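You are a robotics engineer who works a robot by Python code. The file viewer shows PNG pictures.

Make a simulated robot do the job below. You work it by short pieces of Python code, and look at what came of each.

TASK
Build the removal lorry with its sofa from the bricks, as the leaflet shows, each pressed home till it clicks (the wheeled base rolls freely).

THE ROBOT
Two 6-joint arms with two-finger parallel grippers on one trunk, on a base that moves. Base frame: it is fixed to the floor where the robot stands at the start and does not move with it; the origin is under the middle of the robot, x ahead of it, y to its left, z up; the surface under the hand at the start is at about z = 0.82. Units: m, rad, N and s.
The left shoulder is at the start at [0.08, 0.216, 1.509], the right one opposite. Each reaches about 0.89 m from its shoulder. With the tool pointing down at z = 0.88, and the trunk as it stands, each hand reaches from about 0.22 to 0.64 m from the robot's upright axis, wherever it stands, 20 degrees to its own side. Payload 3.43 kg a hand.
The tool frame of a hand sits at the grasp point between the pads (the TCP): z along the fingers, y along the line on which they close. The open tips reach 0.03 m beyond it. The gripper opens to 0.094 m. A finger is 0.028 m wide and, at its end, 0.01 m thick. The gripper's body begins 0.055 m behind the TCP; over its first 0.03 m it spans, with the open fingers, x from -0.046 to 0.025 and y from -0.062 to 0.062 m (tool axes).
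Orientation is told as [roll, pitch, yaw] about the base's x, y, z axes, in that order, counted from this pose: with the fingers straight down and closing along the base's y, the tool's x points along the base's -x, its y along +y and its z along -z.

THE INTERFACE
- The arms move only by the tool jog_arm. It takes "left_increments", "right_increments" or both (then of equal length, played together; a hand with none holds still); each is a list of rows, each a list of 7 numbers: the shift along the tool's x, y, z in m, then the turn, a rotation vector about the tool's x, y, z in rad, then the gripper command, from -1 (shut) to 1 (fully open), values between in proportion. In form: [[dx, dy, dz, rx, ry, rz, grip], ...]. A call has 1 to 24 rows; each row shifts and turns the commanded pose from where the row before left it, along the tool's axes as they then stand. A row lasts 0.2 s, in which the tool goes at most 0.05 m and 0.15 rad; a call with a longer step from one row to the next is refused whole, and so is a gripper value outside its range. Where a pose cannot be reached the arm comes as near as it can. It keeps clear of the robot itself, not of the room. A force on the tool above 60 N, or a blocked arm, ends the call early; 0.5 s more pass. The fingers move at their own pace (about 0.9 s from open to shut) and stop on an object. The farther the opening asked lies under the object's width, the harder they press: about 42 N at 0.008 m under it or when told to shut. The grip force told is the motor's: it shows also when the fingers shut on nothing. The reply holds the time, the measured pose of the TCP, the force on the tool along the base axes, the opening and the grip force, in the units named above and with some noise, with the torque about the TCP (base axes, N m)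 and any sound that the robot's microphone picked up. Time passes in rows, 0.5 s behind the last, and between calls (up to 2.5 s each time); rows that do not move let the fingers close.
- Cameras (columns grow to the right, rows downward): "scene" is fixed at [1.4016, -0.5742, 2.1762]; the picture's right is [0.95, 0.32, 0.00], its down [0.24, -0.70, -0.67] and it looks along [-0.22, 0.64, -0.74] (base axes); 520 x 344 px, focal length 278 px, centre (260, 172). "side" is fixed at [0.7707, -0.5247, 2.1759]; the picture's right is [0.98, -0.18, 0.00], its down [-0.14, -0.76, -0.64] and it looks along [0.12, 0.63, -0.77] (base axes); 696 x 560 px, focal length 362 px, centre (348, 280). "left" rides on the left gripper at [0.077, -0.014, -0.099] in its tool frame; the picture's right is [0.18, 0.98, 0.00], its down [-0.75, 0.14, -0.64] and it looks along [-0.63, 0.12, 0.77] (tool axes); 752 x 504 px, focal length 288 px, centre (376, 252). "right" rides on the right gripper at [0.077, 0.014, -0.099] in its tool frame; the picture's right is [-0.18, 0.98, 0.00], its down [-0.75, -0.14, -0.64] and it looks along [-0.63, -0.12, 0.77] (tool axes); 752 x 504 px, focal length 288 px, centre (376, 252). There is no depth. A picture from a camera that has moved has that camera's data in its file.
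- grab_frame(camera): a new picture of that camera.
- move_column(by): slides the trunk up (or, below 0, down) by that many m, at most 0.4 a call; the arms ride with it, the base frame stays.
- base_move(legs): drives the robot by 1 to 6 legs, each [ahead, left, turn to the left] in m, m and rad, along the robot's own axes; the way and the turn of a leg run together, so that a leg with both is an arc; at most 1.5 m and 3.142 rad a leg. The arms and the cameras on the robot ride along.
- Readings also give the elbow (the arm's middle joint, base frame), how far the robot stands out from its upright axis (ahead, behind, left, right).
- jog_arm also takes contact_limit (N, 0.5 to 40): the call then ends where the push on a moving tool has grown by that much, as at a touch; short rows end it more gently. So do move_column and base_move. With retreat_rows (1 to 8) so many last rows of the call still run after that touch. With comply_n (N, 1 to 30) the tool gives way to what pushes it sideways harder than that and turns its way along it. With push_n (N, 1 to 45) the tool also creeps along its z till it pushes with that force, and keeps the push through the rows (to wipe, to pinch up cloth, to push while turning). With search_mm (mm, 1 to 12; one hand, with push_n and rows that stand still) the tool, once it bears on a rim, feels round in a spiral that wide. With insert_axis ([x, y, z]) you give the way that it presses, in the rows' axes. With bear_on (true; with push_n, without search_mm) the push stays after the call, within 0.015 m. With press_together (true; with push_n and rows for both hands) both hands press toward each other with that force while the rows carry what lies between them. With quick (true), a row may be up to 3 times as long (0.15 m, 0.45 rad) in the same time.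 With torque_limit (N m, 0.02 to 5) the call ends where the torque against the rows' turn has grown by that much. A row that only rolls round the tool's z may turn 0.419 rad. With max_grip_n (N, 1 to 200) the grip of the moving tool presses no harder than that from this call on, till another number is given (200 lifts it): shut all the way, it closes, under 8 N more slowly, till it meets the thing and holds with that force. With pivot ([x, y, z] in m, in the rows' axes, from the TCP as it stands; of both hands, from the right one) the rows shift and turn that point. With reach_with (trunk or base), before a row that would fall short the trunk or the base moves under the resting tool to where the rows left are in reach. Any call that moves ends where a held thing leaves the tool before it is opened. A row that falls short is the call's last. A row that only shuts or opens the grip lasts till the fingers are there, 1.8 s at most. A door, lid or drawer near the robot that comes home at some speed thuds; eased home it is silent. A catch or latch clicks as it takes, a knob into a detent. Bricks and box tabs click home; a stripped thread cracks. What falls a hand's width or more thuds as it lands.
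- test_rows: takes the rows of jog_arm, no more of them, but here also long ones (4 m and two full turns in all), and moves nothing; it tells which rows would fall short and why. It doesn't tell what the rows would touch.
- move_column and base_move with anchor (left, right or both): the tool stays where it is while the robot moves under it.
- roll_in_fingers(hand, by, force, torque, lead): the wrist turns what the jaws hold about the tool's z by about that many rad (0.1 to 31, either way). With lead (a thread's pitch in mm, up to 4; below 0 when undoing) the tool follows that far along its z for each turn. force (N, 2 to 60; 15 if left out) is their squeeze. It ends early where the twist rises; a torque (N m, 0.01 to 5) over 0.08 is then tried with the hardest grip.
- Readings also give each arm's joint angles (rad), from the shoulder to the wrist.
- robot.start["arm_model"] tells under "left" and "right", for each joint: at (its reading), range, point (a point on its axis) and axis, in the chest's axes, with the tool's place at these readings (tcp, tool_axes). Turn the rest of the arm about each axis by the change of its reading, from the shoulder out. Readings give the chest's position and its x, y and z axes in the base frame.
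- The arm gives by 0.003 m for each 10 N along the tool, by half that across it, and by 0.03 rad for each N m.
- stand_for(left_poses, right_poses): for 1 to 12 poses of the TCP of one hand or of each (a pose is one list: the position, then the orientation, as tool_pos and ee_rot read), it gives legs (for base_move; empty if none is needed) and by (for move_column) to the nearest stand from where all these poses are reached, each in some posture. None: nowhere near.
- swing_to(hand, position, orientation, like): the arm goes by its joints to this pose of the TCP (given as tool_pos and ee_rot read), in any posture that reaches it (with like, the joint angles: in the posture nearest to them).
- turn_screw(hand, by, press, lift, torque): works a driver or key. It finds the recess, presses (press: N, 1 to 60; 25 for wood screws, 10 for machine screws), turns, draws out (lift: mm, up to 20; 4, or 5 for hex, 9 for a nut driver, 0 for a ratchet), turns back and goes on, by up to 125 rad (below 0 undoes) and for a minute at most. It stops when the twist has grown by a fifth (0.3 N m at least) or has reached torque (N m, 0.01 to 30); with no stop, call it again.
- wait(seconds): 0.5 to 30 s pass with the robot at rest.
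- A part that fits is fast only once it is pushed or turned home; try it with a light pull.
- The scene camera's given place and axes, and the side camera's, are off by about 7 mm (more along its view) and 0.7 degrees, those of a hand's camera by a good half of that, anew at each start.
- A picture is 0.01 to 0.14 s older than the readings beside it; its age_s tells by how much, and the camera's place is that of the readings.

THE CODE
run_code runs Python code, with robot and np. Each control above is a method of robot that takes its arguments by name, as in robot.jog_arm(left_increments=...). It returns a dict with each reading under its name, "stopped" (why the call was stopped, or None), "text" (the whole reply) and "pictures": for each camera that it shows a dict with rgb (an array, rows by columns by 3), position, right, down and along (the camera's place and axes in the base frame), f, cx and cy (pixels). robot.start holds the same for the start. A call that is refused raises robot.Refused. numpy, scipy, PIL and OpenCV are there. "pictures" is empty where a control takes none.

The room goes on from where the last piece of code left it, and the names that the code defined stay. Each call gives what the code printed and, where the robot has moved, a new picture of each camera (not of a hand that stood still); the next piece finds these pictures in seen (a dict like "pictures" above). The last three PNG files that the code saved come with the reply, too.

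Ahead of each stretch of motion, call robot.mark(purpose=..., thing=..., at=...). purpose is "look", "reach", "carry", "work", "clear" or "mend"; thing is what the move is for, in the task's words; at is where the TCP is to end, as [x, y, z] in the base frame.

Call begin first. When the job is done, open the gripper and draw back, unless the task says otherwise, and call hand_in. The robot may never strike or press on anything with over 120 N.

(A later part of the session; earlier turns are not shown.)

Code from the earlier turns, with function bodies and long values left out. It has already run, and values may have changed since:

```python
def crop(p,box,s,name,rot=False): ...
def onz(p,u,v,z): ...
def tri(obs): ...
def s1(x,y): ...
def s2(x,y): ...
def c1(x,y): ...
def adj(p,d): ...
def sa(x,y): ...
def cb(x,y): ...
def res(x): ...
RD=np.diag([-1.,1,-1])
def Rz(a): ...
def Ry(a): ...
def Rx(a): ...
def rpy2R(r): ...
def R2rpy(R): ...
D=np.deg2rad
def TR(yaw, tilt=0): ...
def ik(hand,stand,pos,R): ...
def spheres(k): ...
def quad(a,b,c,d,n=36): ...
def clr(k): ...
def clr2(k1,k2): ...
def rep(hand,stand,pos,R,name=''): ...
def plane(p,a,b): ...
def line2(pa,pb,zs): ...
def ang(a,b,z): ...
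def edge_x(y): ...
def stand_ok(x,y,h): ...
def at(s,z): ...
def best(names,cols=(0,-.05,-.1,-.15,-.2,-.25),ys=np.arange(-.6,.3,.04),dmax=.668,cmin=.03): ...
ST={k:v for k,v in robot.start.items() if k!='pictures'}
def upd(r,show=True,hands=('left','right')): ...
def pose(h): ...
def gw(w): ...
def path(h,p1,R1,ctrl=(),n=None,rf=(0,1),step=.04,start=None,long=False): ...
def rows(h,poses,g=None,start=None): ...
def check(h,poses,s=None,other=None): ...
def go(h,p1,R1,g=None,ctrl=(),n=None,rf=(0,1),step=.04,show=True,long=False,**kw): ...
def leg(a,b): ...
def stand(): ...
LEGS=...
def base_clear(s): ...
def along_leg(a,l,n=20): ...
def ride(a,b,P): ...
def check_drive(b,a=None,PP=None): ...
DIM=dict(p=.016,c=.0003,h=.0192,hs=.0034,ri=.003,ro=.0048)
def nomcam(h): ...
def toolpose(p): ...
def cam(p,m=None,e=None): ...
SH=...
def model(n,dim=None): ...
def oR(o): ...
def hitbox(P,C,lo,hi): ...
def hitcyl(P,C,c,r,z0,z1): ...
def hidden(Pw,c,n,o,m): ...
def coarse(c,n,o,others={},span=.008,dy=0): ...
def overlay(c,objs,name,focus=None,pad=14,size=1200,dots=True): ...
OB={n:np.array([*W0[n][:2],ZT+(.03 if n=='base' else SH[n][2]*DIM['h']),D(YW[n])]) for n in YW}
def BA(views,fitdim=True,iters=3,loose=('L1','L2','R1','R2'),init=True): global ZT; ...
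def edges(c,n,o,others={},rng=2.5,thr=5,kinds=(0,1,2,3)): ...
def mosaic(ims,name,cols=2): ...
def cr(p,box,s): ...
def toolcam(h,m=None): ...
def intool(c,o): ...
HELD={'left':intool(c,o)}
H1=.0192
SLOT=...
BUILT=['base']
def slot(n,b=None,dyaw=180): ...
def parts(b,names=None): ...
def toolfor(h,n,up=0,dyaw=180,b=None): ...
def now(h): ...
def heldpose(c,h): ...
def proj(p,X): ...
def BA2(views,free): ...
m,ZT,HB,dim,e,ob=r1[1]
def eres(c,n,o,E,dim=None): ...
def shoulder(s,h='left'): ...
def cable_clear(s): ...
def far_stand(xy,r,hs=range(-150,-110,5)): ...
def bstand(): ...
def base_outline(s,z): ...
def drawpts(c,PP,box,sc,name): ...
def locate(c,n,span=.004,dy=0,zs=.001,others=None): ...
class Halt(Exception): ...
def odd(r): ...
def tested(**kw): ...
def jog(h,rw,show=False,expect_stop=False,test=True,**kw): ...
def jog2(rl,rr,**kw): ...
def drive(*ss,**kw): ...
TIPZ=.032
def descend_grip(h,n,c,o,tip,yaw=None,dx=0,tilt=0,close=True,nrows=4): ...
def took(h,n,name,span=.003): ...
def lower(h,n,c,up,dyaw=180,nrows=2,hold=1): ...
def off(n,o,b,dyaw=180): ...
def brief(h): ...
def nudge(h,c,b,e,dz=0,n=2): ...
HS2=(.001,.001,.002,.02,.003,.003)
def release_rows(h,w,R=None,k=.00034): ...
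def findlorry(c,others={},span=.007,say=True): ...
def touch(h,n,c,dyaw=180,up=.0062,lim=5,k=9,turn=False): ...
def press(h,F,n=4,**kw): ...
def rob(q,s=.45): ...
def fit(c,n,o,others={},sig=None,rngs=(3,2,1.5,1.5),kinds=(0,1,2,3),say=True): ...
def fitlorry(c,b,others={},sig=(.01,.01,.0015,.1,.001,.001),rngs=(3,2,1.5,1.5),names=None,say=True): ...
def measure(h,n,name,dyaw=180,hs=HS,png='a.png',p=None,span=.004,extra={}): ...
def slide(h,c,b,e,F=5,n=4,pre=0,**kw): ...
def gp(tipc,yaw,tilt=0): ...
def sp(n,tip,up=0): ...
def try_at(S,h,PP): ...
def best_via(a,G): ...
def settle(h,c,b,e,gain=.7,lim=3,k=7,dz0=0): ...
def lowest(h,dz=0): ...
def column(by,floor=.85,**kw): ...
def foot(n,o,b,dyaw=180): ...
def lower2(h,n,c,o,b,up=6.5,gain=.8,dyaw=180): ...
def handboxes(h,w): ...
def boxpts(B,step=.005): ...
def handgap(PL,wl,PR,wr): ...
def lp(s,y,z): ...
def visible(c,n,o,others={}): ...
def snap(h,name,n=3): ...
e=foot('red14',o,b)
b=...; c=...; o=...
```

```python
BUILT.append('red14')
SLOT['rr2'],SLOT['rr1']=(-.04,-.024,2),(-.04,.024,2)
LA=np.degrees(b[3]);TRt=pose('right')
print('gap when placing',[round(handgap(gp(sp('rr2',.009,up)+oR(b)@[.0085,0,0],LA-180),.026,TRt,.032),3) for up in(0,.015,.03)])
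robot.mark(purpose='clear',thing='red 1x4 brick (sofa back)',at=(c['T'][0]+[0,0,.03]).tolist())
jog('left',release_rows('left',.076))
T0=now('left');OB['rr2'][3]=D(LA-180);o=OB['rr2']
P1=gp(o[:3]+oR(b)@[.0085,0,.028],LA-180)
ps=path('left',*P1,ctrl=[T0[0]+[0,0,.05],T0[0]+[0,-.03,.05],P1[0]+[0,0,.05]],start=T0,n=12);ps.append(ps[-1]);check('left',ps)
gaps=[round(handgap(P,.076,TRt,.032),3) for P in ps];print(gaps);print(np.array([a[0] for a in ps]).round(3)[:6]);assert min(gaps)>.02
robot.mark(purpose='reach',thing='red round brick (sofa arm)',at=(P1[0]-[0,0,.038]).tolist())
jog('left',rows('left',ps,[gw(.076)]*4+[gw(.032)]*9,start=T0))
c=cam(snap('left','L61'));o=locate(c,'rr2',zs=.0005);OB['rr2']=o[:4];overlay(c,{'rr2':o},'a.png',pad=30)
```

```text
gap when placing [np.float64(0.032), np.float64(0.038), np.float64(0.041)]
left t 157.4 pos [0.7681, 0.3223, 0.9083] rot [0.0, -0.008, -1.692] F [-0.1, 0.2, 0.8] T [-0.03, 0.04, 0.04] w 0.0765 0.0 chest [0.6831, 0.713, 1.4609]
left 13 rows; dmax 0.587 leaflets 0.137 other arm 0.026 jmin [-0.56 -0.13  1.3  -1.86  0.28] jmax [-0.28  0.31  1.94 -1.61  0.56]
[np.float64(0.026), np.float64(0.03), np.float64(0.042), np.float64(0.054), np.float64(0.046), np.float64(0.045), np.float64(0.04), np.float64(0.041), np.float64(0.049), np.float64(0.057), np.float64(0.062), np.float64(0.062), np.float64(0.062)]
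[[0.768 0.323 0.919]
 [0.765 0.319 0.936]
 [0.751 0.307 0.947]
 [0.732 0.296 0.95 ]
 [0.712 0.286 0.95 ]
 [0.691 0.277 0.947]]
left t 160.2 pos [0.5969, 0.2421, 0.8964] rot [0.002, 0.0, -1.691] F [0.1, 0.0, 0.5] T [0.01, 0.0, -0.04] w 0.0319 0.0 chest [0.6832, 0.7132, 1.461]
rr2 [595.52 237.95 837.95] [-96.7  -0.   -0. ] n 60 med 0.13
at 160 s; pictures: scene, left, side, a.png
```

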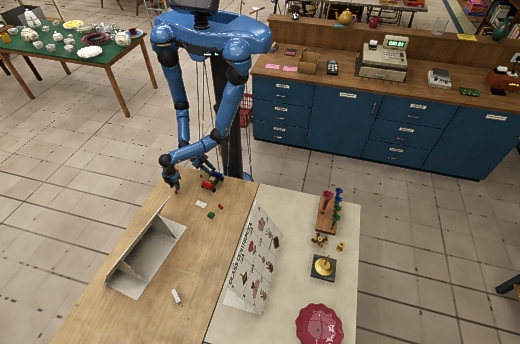

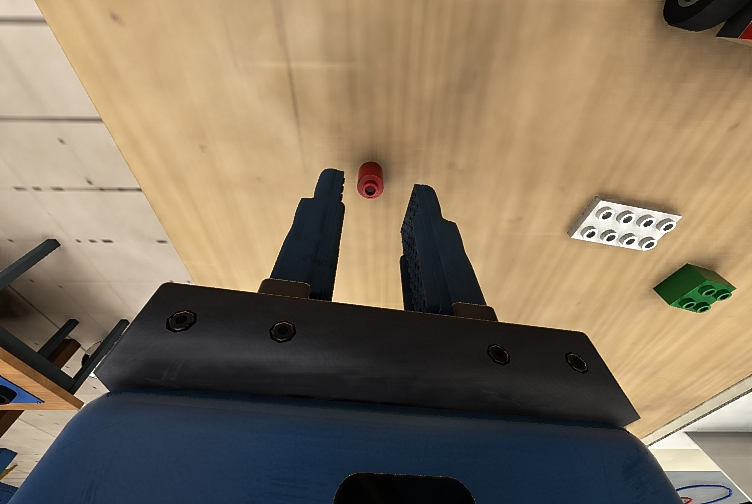

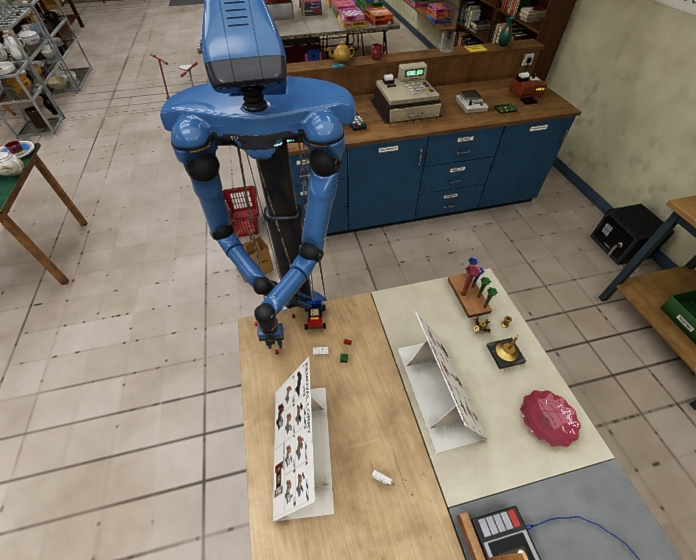

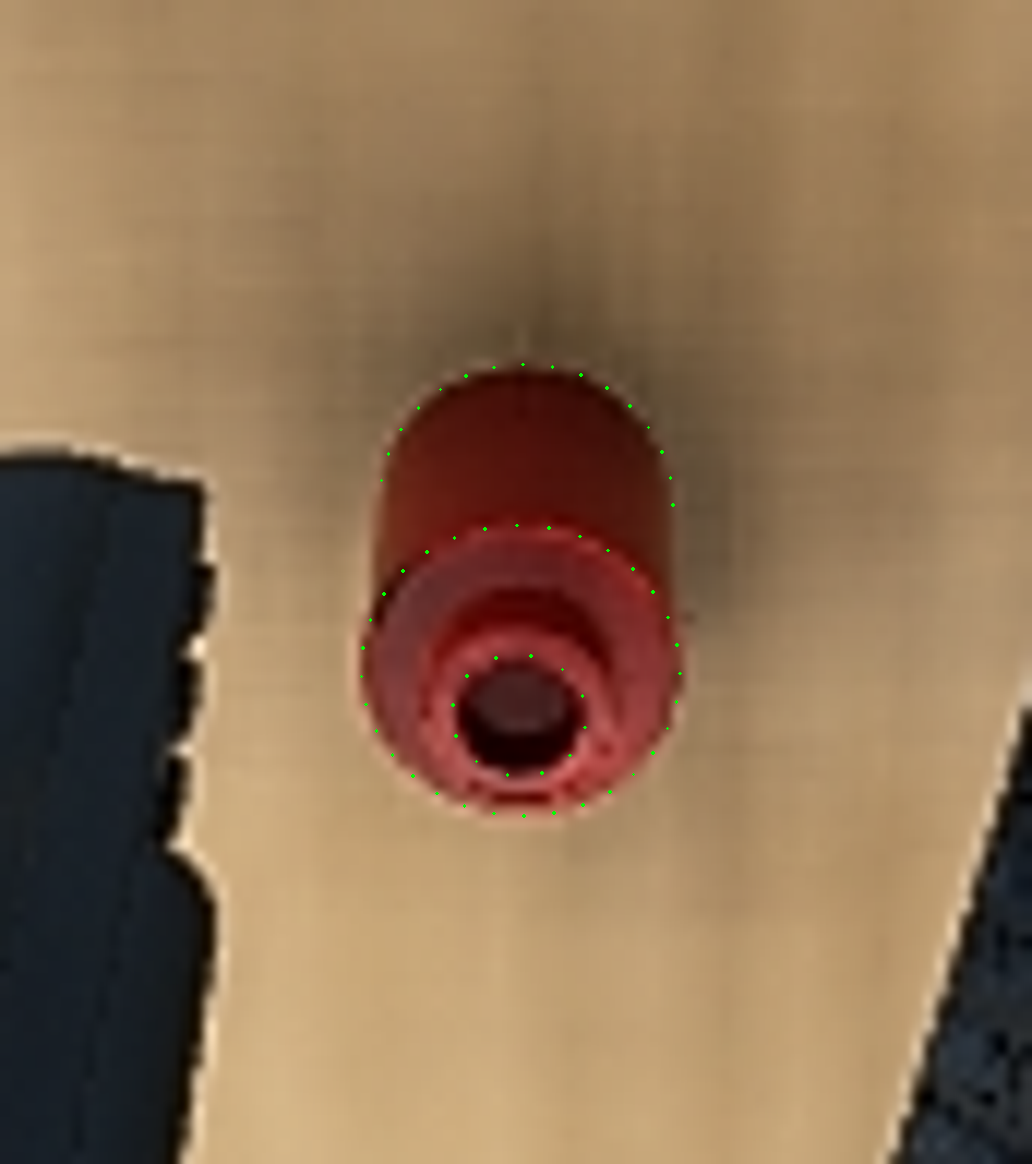

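```python
Pg=gp(o[:3]+oR(b)@[.0085,0,-.010],LA-180);g2=clr2(ik('left',stand(),*Pg),ik('right',stand(),*pose('right')));print(g2);assert g2>.015
descend_grip('left','rr2',c,o,.0088,yaw=LA-180,dx=.0085)
def took_round(n,name):
    c=cam(snap('left',name));o0=OB[n].copy();o0[2]=ZT+DIM['h']-.0002
    o=fit(c,n,coarse(c,n,o0,span=.002),OB,sig=[.01,.01,1e-5,.2,.001,.001]);HELD['left']=intool(c,o);overlay(c,{n:o},'a.png',pad=30);return c,o
c,o=took_round('rr2','L62');locate(c,'plate',zs=.003);locate(c,'green',zs=.003);print(c['T'][0])
```

```text
0.05505449078967902
left 4 rows; dmax 0.611 leaflets 0.137 other arm 0.054 jmin [-0.56  0.31  1.15 -1.59  0.55] jmax [-0.56  0.33  1.27 -1.48  0.56]
left t 161.9 pos [0.5964, 0.2445, 0.8578] rot [0.0, 0.002, -1.681] F [0.9, -0.3, -0.1] T [-0.02, 0.0, 0.02] w 0.0143 42.0 chest [0.6832, 0.7133, 1.461]
   !!  {'left_mean force': [0.03, -0.04, -0.37], 'right_mean force': [0.44, 0.08, 0.09]}
rr2 [595.21 237.95 837.9 ] [-96.7   0.   -0. ] n 18 med 0.22
  in tool mm [-8.69 -0.15 20.47] rot deg [-0.04 -0.09  0.36]
plate [777.28 211.8  824.01] [-97.35  -0.     0.  ] n 190 med 0.20
green [866.96 158.86 836.94] [-13.94  -0.    -0.  ] n 64 med 0.13
[0.59632621 0.24654364 0.85837615]
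at 162 s; pictures: scene, left, side, a.png
```

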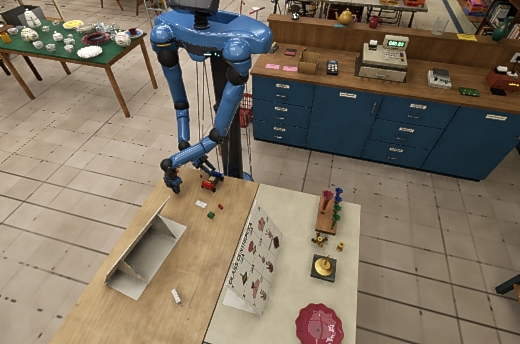

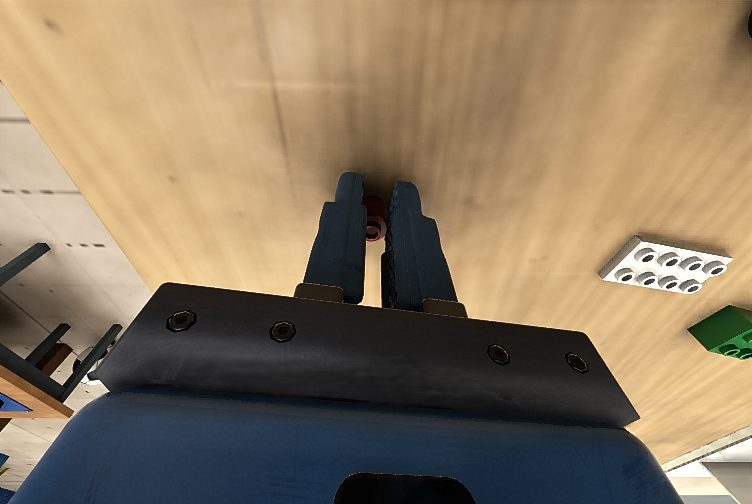

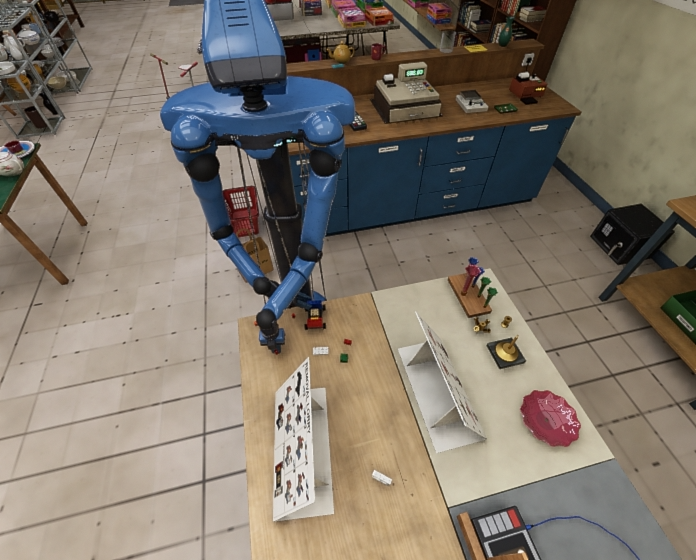

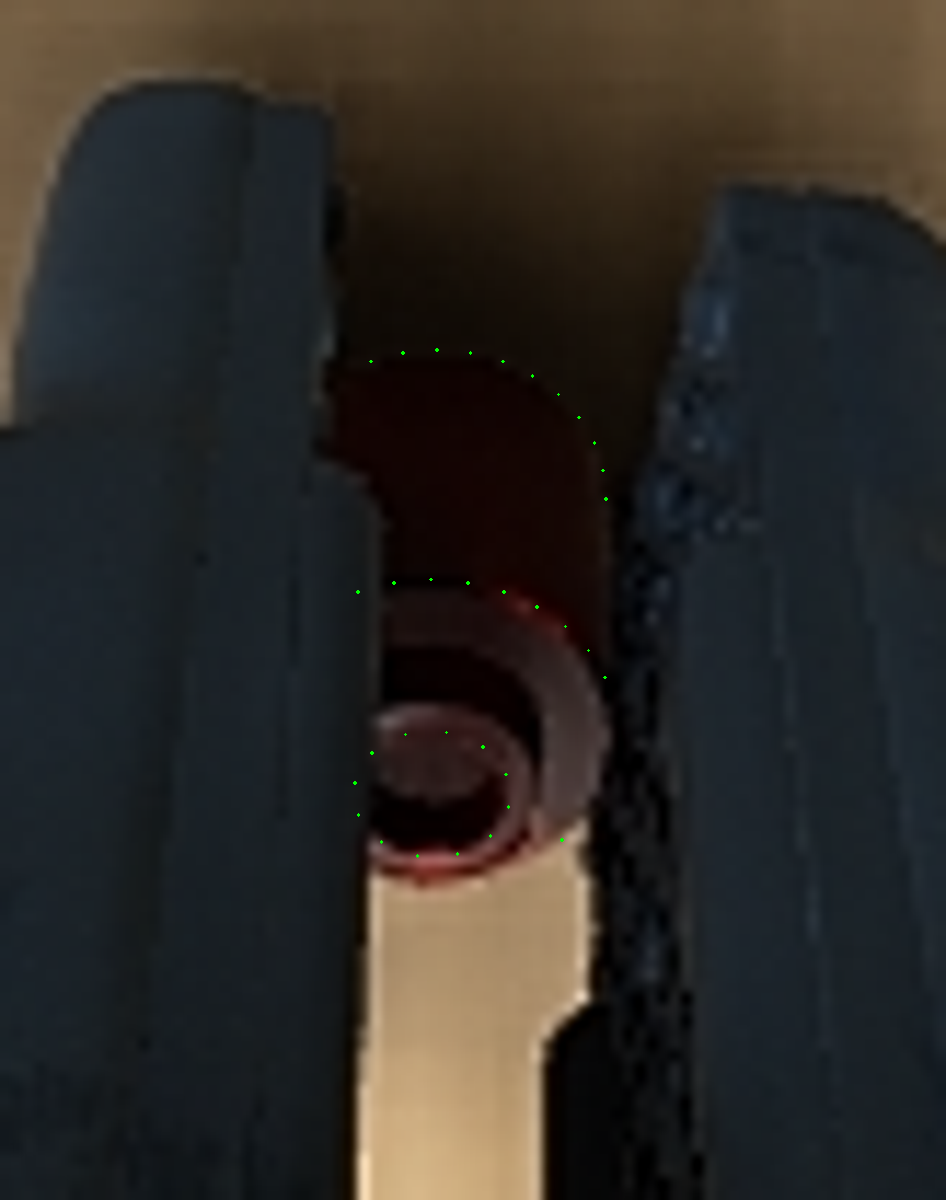

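```python
del OB['rr2'];HELD['left']=(np.array([HELD['left'][0][0],-.00017,HELD['left'][0][2]]),RD.copy())
HR=(1e-5,.001,1e-5,1e-6,1e-6,1e-6)
T0=c['T'];p1,R1=toolfor('left','rr2',.013);u=oR(OB['base'])[:,0];p1=p1+u*.005
ps=path('left',p1,R1,ctrl=[T0[0]+[0,0,.11],p1+[-.03,-.03,.05],p1+[0,0,.055]],start=T0,n=14);ps.append(ps[-1]);check('left',ps)
gaps=[round(float(handgap(P,.016,TRt,.032)),3) for P in ps];print(gaps);print(np.array([a[0] for a in ps]).round(3)[-8:]);assert min(gaps)>.02
def lorrygap(P,w,h='left',n=None,skip=()):
    A=boxpts(handboxes(h,w)[:6],.004)
    if n:
        a,b_,hh=model(n)[3];q,Q=HELD[h];A=np.vstack([A,boxpts([([-a,-b_,-hh],[a,b_,0])],.004)@Q.T+q])
    A=(A@P[1].T+P[0]-OB['base'][:3])@oR(OB['base']);m=9
    for k in BUILT:
        if k in skip: continue
        a,b_,hh=model(k)[3];s=SLOT[k];top=s[2]*H1+(.0044 if SH[k][3] else 0);lo=np.array([s[0]-a,s[1]-b_,s[2]*H1-hh]);hi=np.array([s[0]+a,s[1]+b_,top])
        m=min(m,np.linalg.norm(np.maximum(np.maximum(lo-A,A-hi),0),axis=1).min())
    return round(float(m),4)
lg=[lorrygap(P,.016,n='rr2') for P in ps];print(lg);assert min(lg)>.004
robot.mark(purpose='carry',thing='red round brick (sofa arm)',at=toolfor('left','rr2')[0].tolist())
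jog('left',rows('left',ps,start=T0))
c,o,b=measure('left','rr2','L63',hs=HR)
crop(snap('right','R13'),(130,130,420,330),4,'b.png',True)
```

```text
left 15 rows; dmax 0.606 leaflets 0.138 other arm 0.010 jmin [-0.56 -0.22  1.19 -1.92  0.22] jmax [-0.22  0.32  2.06 -1.51  0.57]
[0.047, 0.052, 0.052, 0.044, 0.034, 0.035, 0.046, 0.051, 0.044, 0.04, 0.047, 0.044, 0.038, 0.034, 0.034]
[[0.708 0.298 0.96 ]
 [0.73  0.309 0.964]
 [0.751 0.321 0.965]
 [0.772 0.332 0.962]
 [0.789 0.344 0.95 ]
 [0.795 0.348 0.933]
 [0.796 0.349 0.923]
 [0.796 0.349 0.923]]
[0.1173, 0.117, 0.1067, 0.0921, 0.0777, 0.0604, 0.0444, 0.036, 0.032, 0.0312, 0.0283, 0.0169, 0.0051, 0.0056, 0.0056]
left t 165.1 pos [0.7954, 0.3446, 0.924] rot [-0.003, 0.001, -1.689] F [-0.6, 0.8, -0.2] T [0.01, 0.03, 0.01] w 0.0143 42.2 chest [0.6831, 0.7131, 1.461]
rr2 [795.18 338.42 903.45] [-96.76  -0.16   0.03] n 24 med 0.30
  in tool mm [-8.82 -0.16 20.47] rot deg [-0.  0.  0.]
lorry [775.5  377.6  849.99] [83.52 -0.02  0.03] {'base': (142, 0.16), 'red24': (41, 0.13), 'tan': (98, 0.21), 'tile': (6, 0.07), 'blue14': (64, 0.18), 'red14': (37, 0.15)}
  part minus slot (lorry axes) mm [ 3.2  -0.04 15.03] foot [ 3.22  0.01 15.03] rot deg [ 0.17 -0.07 -0.28]
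at 165 s; pictures: scene, left, side, a.png, b.png
```

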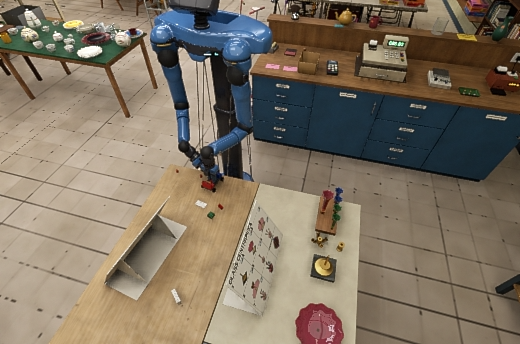

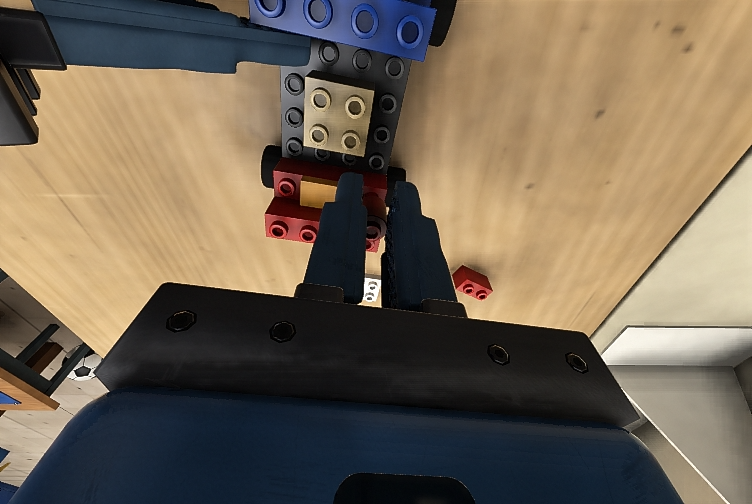

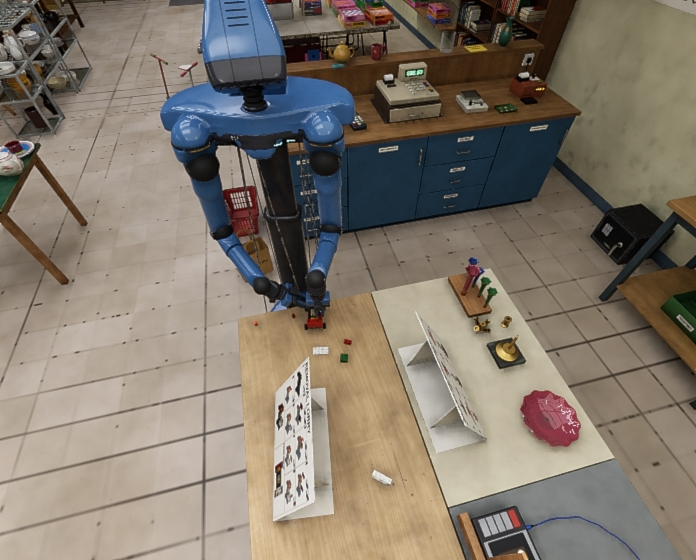

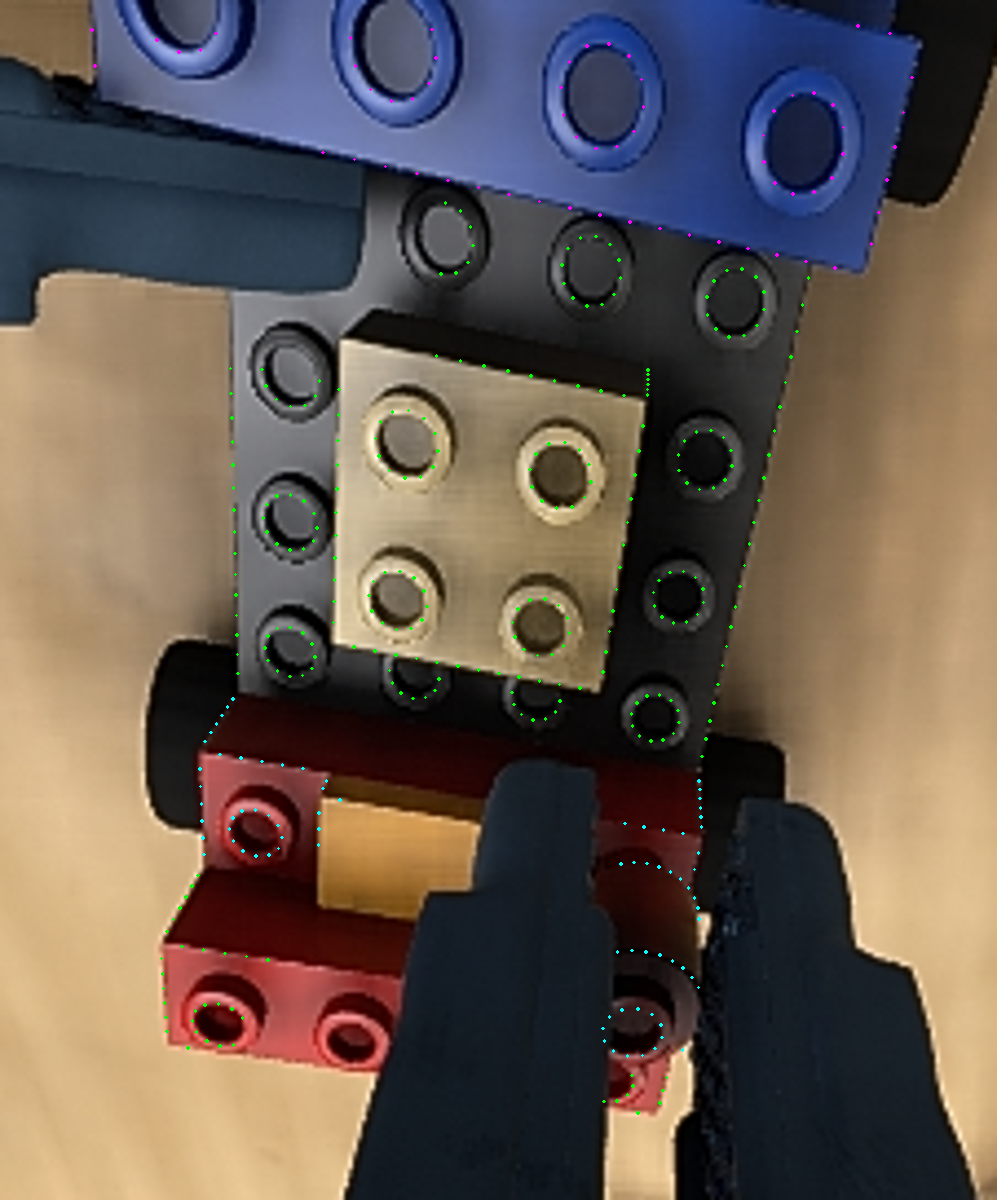

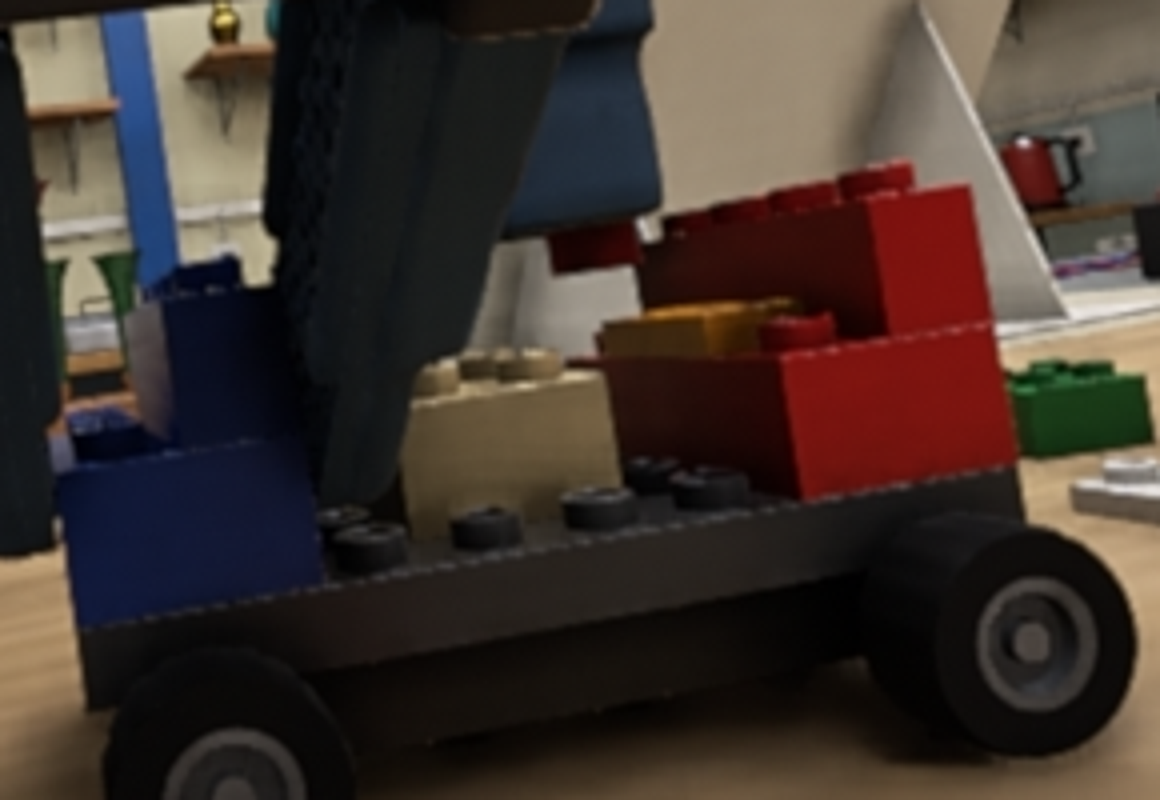

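```python
lower2('left','rr2',c,o,b,up=8.2,gain=.8)
c,o,b=measure('left','rr2','L64',hs=HR)
e=foot('rr2',o,b)
robot.mark(purpose='work',thing='red round brick (sofa arm)',at=toolfor('left','rr2')[0].tolist())
settle('left',c,b,e-[0,-.15,0],gain=.8,k=10)
c,o,b=measure('left','rr2','L65',hs=HR)
crop(snap('right','R14'),(130,130,420,330),4,'b.png',True)
```

```text
left t 166.0 pos [0.7951, 0.3427, 0.9171] rot [-0.003, 0.001, -1.689] F [0.2, -0.2, -0.3] T [0.03, 0.01, -0.03] w 0.0143 42.4 chest [0.6832, 0.7133, 1.461]
rr2 [794.87 335.56 897.06] [-96.84  -0.16   0.09] n 27 med 0.35
  in tool mm [-8.99 -0.13 20.47] rot deg [-0.  0.  0.]
lorry [776.01 376.72 850.57] [83.46 -0.01  0.04] {'base': (130, 0.17), 'red24': (41, 0.24), 'tan': (99, 0.21), 'tile': (6, 0.13), 'blue14': (53, 0.21), 'red14': (42, 0.13)}
  part minus slot (lorry axes) mm [1.14 0.53 8.06] foot [1.19 0.59 8.06] rot deg [ 0.17 -0.13 -0.31]
left t 168.7 pos [0.7969, 0.3414, 0.9113] rot [-0.003, 0.001, -1.689] F [-0.5, -0.8, -1.9] T [-0.02, -0.02, 0.0] w 0.0143 41.9 chest [0.6833, 0.7131, 1.461]
   !! stopped in row 11 (left hand): the force on the tool changed by as much as was asked; the commanded pose now l {}
rr2 [795.67 334.53 890.09] [-96.8   -0.28   0.05] n 27 med 0.26
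  in tool mm [-8.97 -0.14 20.47] rot deg [-0.  0.  0.]
lorry [776.23 376.72 849.34] [83.58 -0.04  0.08] {'base': (139, 0.18), 'red24': (39, 0.21), 'tan': (99, 0.26), 'tile': (7, 0.13), 'blue14': (47, 0.36), 'red14': (43, 0.14)}
  part minus slot (lorry axes) mm [ 0.12 -0.11  2.28] foot [ 0.16 -0.    2.28] rot deg [ 0.32 -0.13 -0.38]
at 169 s; pictures: scene, left, side, a.png, b.png
```

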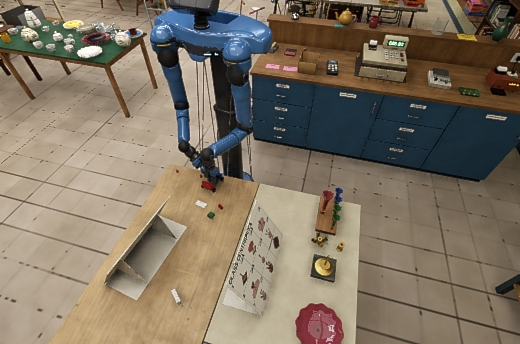

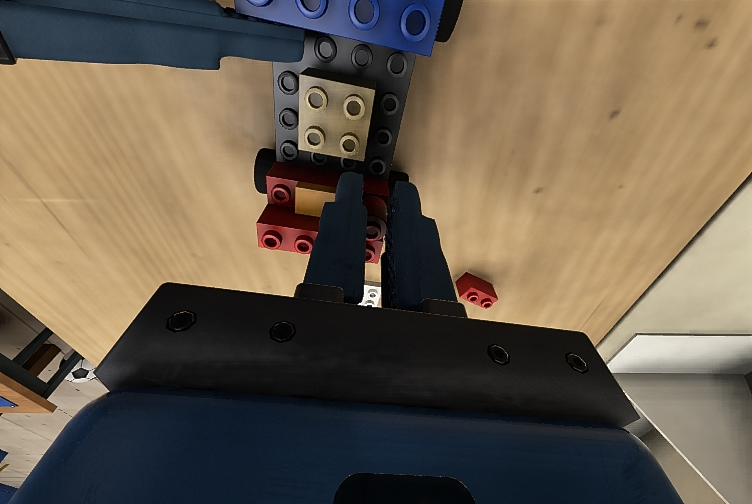

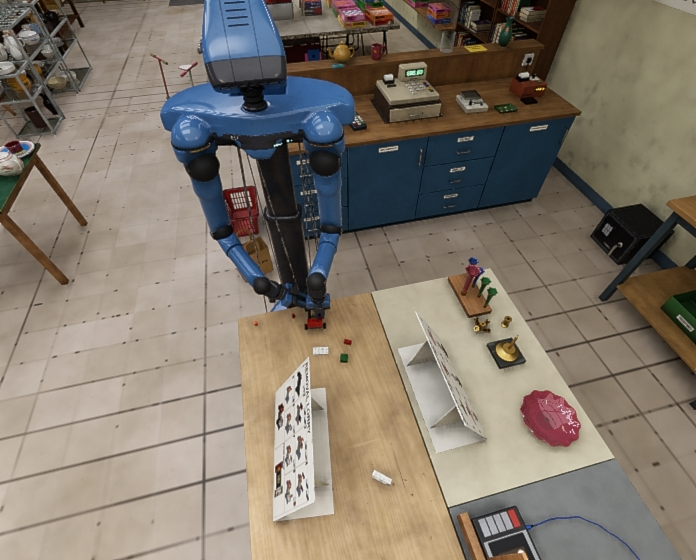

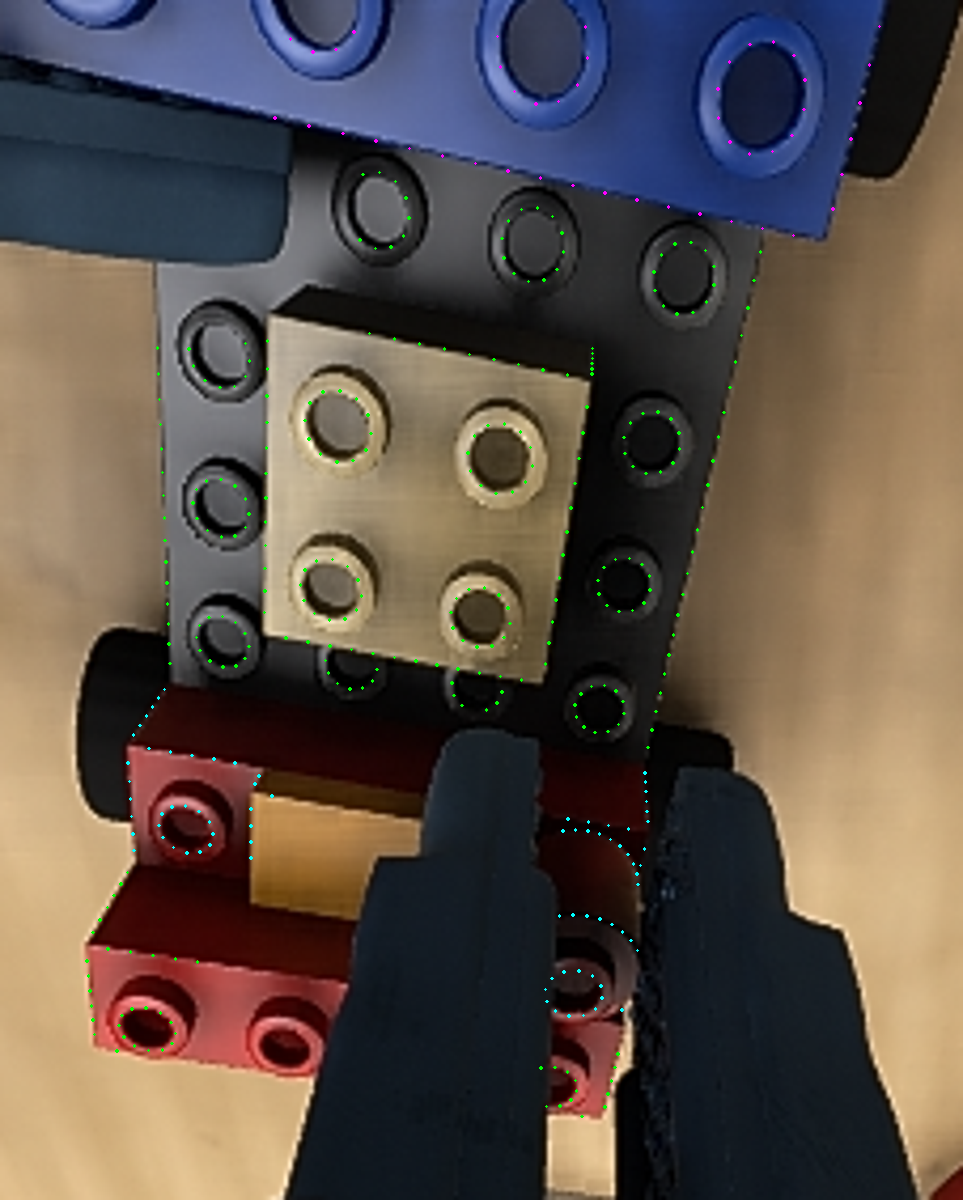

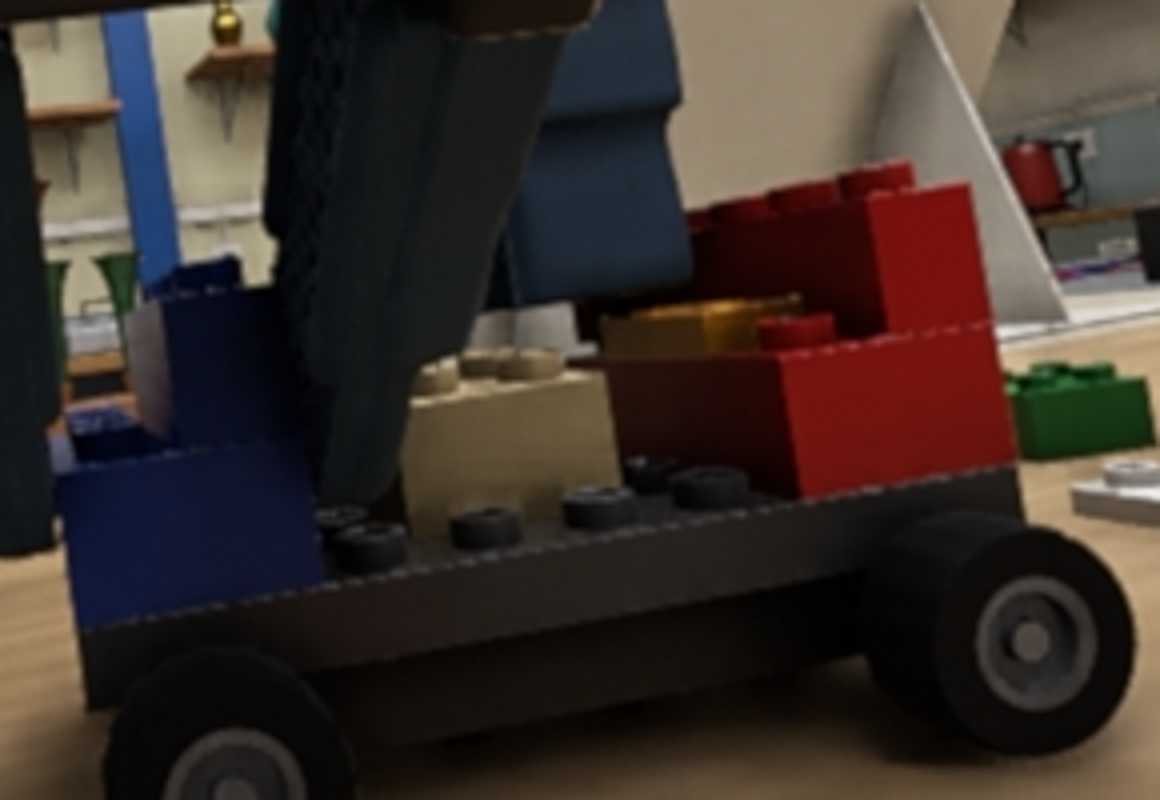

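```python
import inspect
print(pose('left')); print(pose('right'))
```

```text
(array([0.7969, 0.3414, 0.9113]), array([[ 0.11792855,  0.99301796, -0.00286113],
       [ 0.99302158, -0.1179251 ,  0.0013468 ],
       [ 0.001     , -0.00299999, -0.999995  ]]))
(array([0.7377, 0.4281, 0.8897]), array([[-0.61047581,  0.11396295,  0.78379317],
       [ 0.07051585,  0.99348481, -0.08952903],
       [-0.7888896 ,  0.00061453, -0.61453464]]))
at 169 s; pictures: none, as the robot has not moved
```

```python
robot.mark(purpose='work',thing='red round brick (sofa arm)',at=[float(v) for v in pose('left')[0]-[0,0,.002]])
print(press('left',12,4))
c,o,b=measure('left','rr2','L66',hs=HR)
```

```text
left t 169.7 pos [0.7961, 0.342, 0.9093] rot [-0.003, -0.001, -1.688] F [1.4, 1.7, 11.8] T [-0.01, -0.03, -0.01] w 0.0143 41.6 chest [0.6835, 0.7134, 1.4608]
   !!  {'left_mean force': [1.05, 1.52, 8.19], 'right_mean force': [-0.3, -1.5, 0.33], 'heard': 'click'}
True
rr2 [795.43 333.79 889.76] [-96.89  -0.17  -0.18] n 20 med 0.23
  in tool mm [-9.   -0.13 20.47] rot deg [-0.  0.  0.]
lorry [776.18 376.07 851.09] [83.4  -0.01  0.05] {'base': (128, 0.17), 'red24': (36, 0.25), 'tan': (99, 0.21), 'tile': (7, 0.25), 'blue14': (48, 0.48), 'red14': (44, 0.19)}
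  part minus slot (lorry axes) mm [ 0.1  -0.02  0.23] foot [0.06 0.04 0.23] rot deg [ 0.18  0.12 -0.29]
at 170 s; pictures: scene, side, a.png
```

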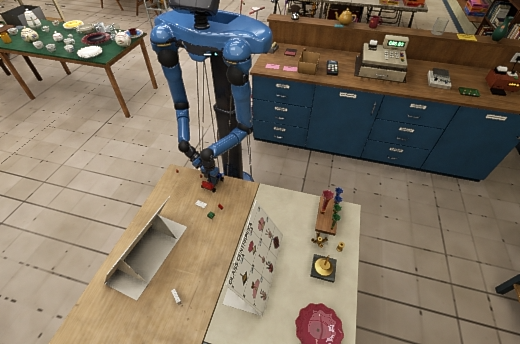

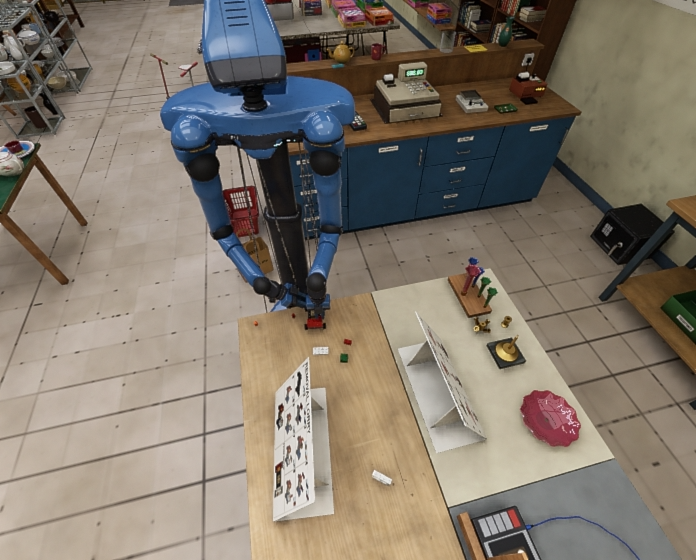

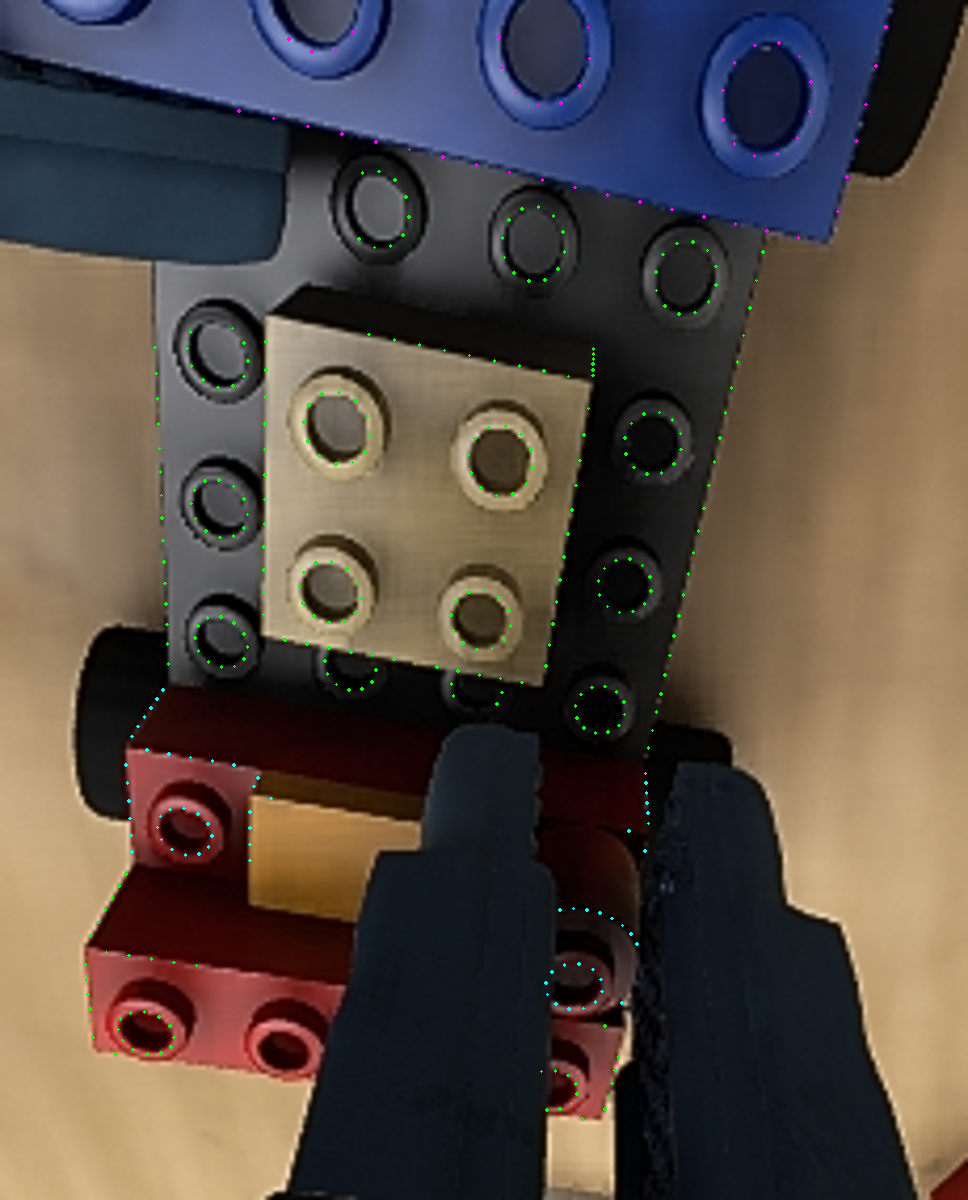

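```python
BUILT.append('rr2')
print(OB);print(SH);print(SLOT);print(DIM,H1,HB,LA)
```

```text
{'base': array([0.77618071, 0.37610979, 0.85113115, 1.45557266]), 'green': array([ 0.86786003,  0.15698798,  0.83809756, -0.23500177]), 'red12': array([0.89553833, 0.22763663, 0.83809756, 1.1133114 ]), 'win': array([ 0.91337286, -0.3017325 ,  0.8570031 , -2.22702438]), 'plate': array([ 0.77754342,  0.21047851,  0.82548837, -1.7008802 ]), 'rr1': array([0.68082502, 0.40319988, 0.83833713, 0.4205222 ]), 'orange': array([ 0.51456825,  0.392582  ,  0.83809756, -0.17895254])}
{'base': (8, 4, 0.3333333333333333, 1, 0), 'red24': (2, 4, 1, 1, 0), 'blue24': (2, 4, 1, 1, 0), 'tan': (2, 2, 1, 1, 0), 'green': (2, 2, 1, 1, 0), 'red12': (1, 2, 1, 1, 0), 'tile': (1, 2, 0.3333333333333333, 0, 0), 'red14': (1, 4, 1, 1, 0), 'blue14': (1, 4, 1, 1, 0), 'win': (1, 4, 2, 1, 0), 'plate': (2, 4, 0.3333333333333333, 1, 0), 'rr1': (1, 1, 1, 1, 1), 'rr2': (1, 1, 1, 1, 1), 'orange': (1, 1, 1, 1, 1)}
{'red24': (-0.048, 0, 1), 'blue24': (0.048, 0, 1), 'tan': (0, 0, 1), 'tile': (-0.04, 0, 1.3333333333333333), 'blue14': (0.04, 0, 2), 'red14': (-0.056, 0, 2), 'rr1': (-0.04, 0.024, 2), 'rr2': (-0.04, -0.024, 2), 'win': (0.056, 0, 3), 'plate': (0.048, 0, 3.3333333333333335), 'orange': (0.056, -0.008, 4.333333333333333), 'base': (0, 0, 0)}
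{'p': np.float64(0.015972640105586383), 'c': np.float64(0.00046392025943647387), 'h': np.float64(0.018913784356744394), 'hs': np.float64(0.00417202541573046), 'ri': np.float64(0.0032110282786445687), 'ro': 0.0048} 0.0192 0.03167511354859111 83.30480944049403
at 170 s; pictures: none, as the robot has not moved
```

```python
print(bstand(),stand())
print({k:v for k,v in ST.items() if k not in('pictures','text')})
```

```text
(0.6821, 0.7149, -96.77257159759604, -0.04779999999999984) (0.6835, 0.7134, -96.6673250784248, -0.04779999999999984)
{'stopped': None, 'clock': 169.7, 'left_tool_pos': [0.7961, 0.342, 0.9093], 'left_ee_rot': [-0.003, -0.001, -1.688], 'left_force': [1.4, 1.7, 11.8], 'left_torque': [-0.01, -0.03, -0.01], 'left_grip_width': 0.0143, 'left_gripper_force': 41.6, 'left_joint angles': [-0.216, -0.206, 0.0, 1.941, 0.003, -1.733, 0.215], 'left_elbow': [0.9021, 0.6421, 1.099], 'right_tool_pos': [0.7377, 0.4281, 0.8896], 'right_ee_rot': [0.001, -0.908, -0.12], 'right_force': [0.0, -2.3, -0.5], 'right_torque': [0.04, 0.04, -0.02], 'right_grip_width': 0.031, 'right_gripper_force': 11.3, 'right_joint angles': [-0.625, -0.284, 0.0, 1.696, 0.873, -0.988, -1.288], 'right_elbow': [0.4277, 0.7173, 1.1037], 'trunk travel left (down, up)': [-0.792, 0.048], 'robot x, y, heading': [0.6821, 0.7149, -1.689], 'stands out': [0.401, 0.352, 0.332, 0.382], 'chest position': [0.6835, 0.7134, 1.4608], 'chest axes': [[-0.1161, -0.9932, 0.0005], [0.9932, -0.1161, 0.0001], [-0.0001, 0.0005, 1.0]], 'arm_model': {'left': {'at': [0.79238, 0.47473, 0.0, 1.37881, 0.0, -1.85371, -0.79238], 'range': [[-1.8675, 1.8675], [-1.15192, 2.16421], [0.0, 0.0], [0.03491, 2.56563], [-2.86234, 2.86234], [-2.00713, 2.00713], [-3.00197, 3.00197]], 'point': [[0.0796, 0.2155, 0.1021], [0.0796, 0.2155, 0.0003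], [0.1145, 0.2509, -0.0964], [0.2191, 0.3569, -0.3051], [0.2949, 0.4338, -0.3123], [0.4405, 0.5814, -0.252], [0.4405, 0.5814, -0.322]], 'axis': [[-0.0003, -0.0001, 1.0], [0.712, -0.7022, 0.0001], [0.0, 0.0, 0.0], [0.712, -0.7022, 0.0001], [-0.6742, -0.6837, -0.2793], [0.712, -0.7022, 0.0001], [-0.0002, -0.0001, 1.0]], 'slides': [False, False, False, False, False, False, False], 'tcp': [0.4406, 0.5814, -0.457], 'tool_axes': [[-1.0, 0.0, -0.0002], [0.0, 1.0, 0.0001], [0.0002, 0.0001, -1.0]]}, 'right': {'at': [-0.09093, 0.59498, 0.0, 1.40482, 0.0, -1.9998, 0.09093], 'range': [[-1.8675, 1.8675], [-1.15192, 2.16421], [0.0, 0.0], [0.03491, 2.56563], [-2.86234, 2.86234], [-2.00713, 2.00713], [-3.00197, 3.00197]], 'point': [[0.0796, -0.2158, 0.1021], [0.0796, -0.2158, 0.0002], [0.1403, -0.2102, -0.0898], [0.3125, -0.1945, -0.2791], [0.4199, -0.1847, -0.2705], [0.6154, -0.1669, -0.1806], [0.6154, -0.1669, -0.2506]], 'axis': [[0.0003, 0.0001, -1.0], [0.0909, -0.9959, -0.0001], [0.0, 0.0, 0.0], [0.0909, -0.9959, -0.0001], [0.9055, 0.0826, 0.4163], [0.0908, -0.9959, 0.0], [0.0004, 0.0001, -1.0]], 'slides': [False, False, False, False, False, False, False], 'tcp': [0.6155, -0.1669, -0.3856], 'tool_axes': [[-1.0, 0.0, -0.0004], [0.0, 1.0, 0.0001], [0.0004, 0.0001, -1.0]]}}, "left joints allow a turn about the tool's z of": [3.142, -2.793], 'cut short': 'leg 1', 'left_mean force': [1.05, 1.52, 8.19], 'right_mean force': [-0.3, -1.5, 0.33], 'stopped in row 8 (left hand)': "the force on the tool changed by as much as was asked; the commanded pose now lies on the row's line, as far along as the tool got", 'heard': 'click', "right joints allow a turn about the tool's z of": [4.189, -1.571], 'left hand out of reach, approached as far as the arm can': 'row 3 (row 3: joint 5 at its end (1 is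 at the shoulder); short by 0.039 m and 0.0 rad)', 'stops so far': '1, the hardest at 68 N', 'stopped in row 7 (left hand)': "the force on the tool changed by as much as was asked; the commanded pose now lies on the row's line, as far along as the tool got", 'stopped in row 9 (left hand)': "the force on the tool changed by as much as was asked; the commanded pose now lies on the row's line, as far along as the tool got", 'stopped in row 6 (left hand)': "the force on the tool changed by as much as was asked; the commanded pose now lies on the row's line, as far along as the tool got", 'stopped in row 5 (left hand)': "the force on the tool changed by as much as was asked; the commanded pose now lies on the row's line, as far along as the tool got", 'stopped in row 11 (left hand)': "the force on the tool changed by as much as was asked; the commanded pose now lies on the row's line, as far along as the tool got"}
at 170 s; pictures: none, as the robot has not moved
```

```python
G=bstand();F2=(0.733,0.645,-143,-0.35)
for tip,yaw in [([.55,.31,1.072],-25),([.56,.40,1.05],-10),([.55,.38,1.03],-7),([.53,.40,1.03],-7),([.54,.36,1.05],-15),([.56,.36,1.17],-15)]:
    P=gp(tip,yaw,52);k=rep('right',stand(),*P,str(tip))
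    Pf=ride(G,F2,P);s=spheres(ik('right',F2,*Pf));i=np.argmax(s[:,0]+s[:,3]-10*(s[:,2]-s[:,3]>.86))
    print('   at F2 tip',(Pf[0]+TIPZ*Pf[1][:,2]).round(3),'max x of low spheres',s[i].round(3))
print(LEGS)
# table corner from side camera
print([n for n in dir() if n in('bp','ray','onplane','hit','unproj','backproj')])
```

```text
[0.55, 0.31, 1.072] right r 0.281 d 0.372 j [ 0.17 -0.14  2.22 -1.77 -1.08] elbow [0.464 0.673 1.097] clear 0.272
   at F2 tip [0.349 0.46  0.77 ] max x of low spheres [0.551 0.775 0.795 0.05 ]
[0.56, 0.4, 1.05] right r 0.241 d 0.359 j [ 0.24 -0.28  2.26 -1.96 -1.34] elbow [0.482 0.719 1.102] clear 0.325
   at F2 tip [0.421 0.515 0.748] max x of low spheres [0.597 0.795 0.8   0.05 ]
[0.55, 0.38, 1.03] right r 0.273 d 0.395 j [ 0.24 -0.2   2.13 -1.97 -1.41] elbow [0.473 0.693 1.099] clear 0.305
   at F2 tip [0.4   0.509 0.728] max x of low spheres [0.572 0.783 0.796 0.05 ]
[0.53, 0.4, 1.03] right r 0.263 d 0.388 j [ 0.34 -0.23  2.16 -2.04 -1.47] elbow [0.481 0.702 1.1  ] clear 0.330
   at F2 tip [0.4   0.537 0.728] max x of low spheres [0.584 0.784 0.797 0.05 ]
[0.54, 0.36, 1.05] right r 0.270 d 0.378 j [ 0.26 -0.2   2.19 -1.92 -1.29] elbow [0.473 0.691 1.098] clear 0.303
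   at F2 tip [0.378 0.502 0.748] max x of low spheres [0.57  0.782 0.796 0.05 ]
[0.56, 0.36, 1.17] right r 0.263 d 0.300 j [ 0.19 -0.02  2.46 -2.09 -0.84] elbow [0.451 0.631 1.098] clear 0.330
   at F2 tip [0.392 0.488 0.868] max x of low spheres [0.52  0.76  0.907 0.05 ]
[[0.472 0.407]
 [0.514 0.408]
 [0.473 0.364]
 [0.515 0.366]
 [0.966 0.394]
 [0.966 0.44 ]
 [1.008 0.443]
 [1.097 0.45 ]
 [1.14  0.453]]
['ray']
at 170 s; pictures: none, as the robot has not moved
```

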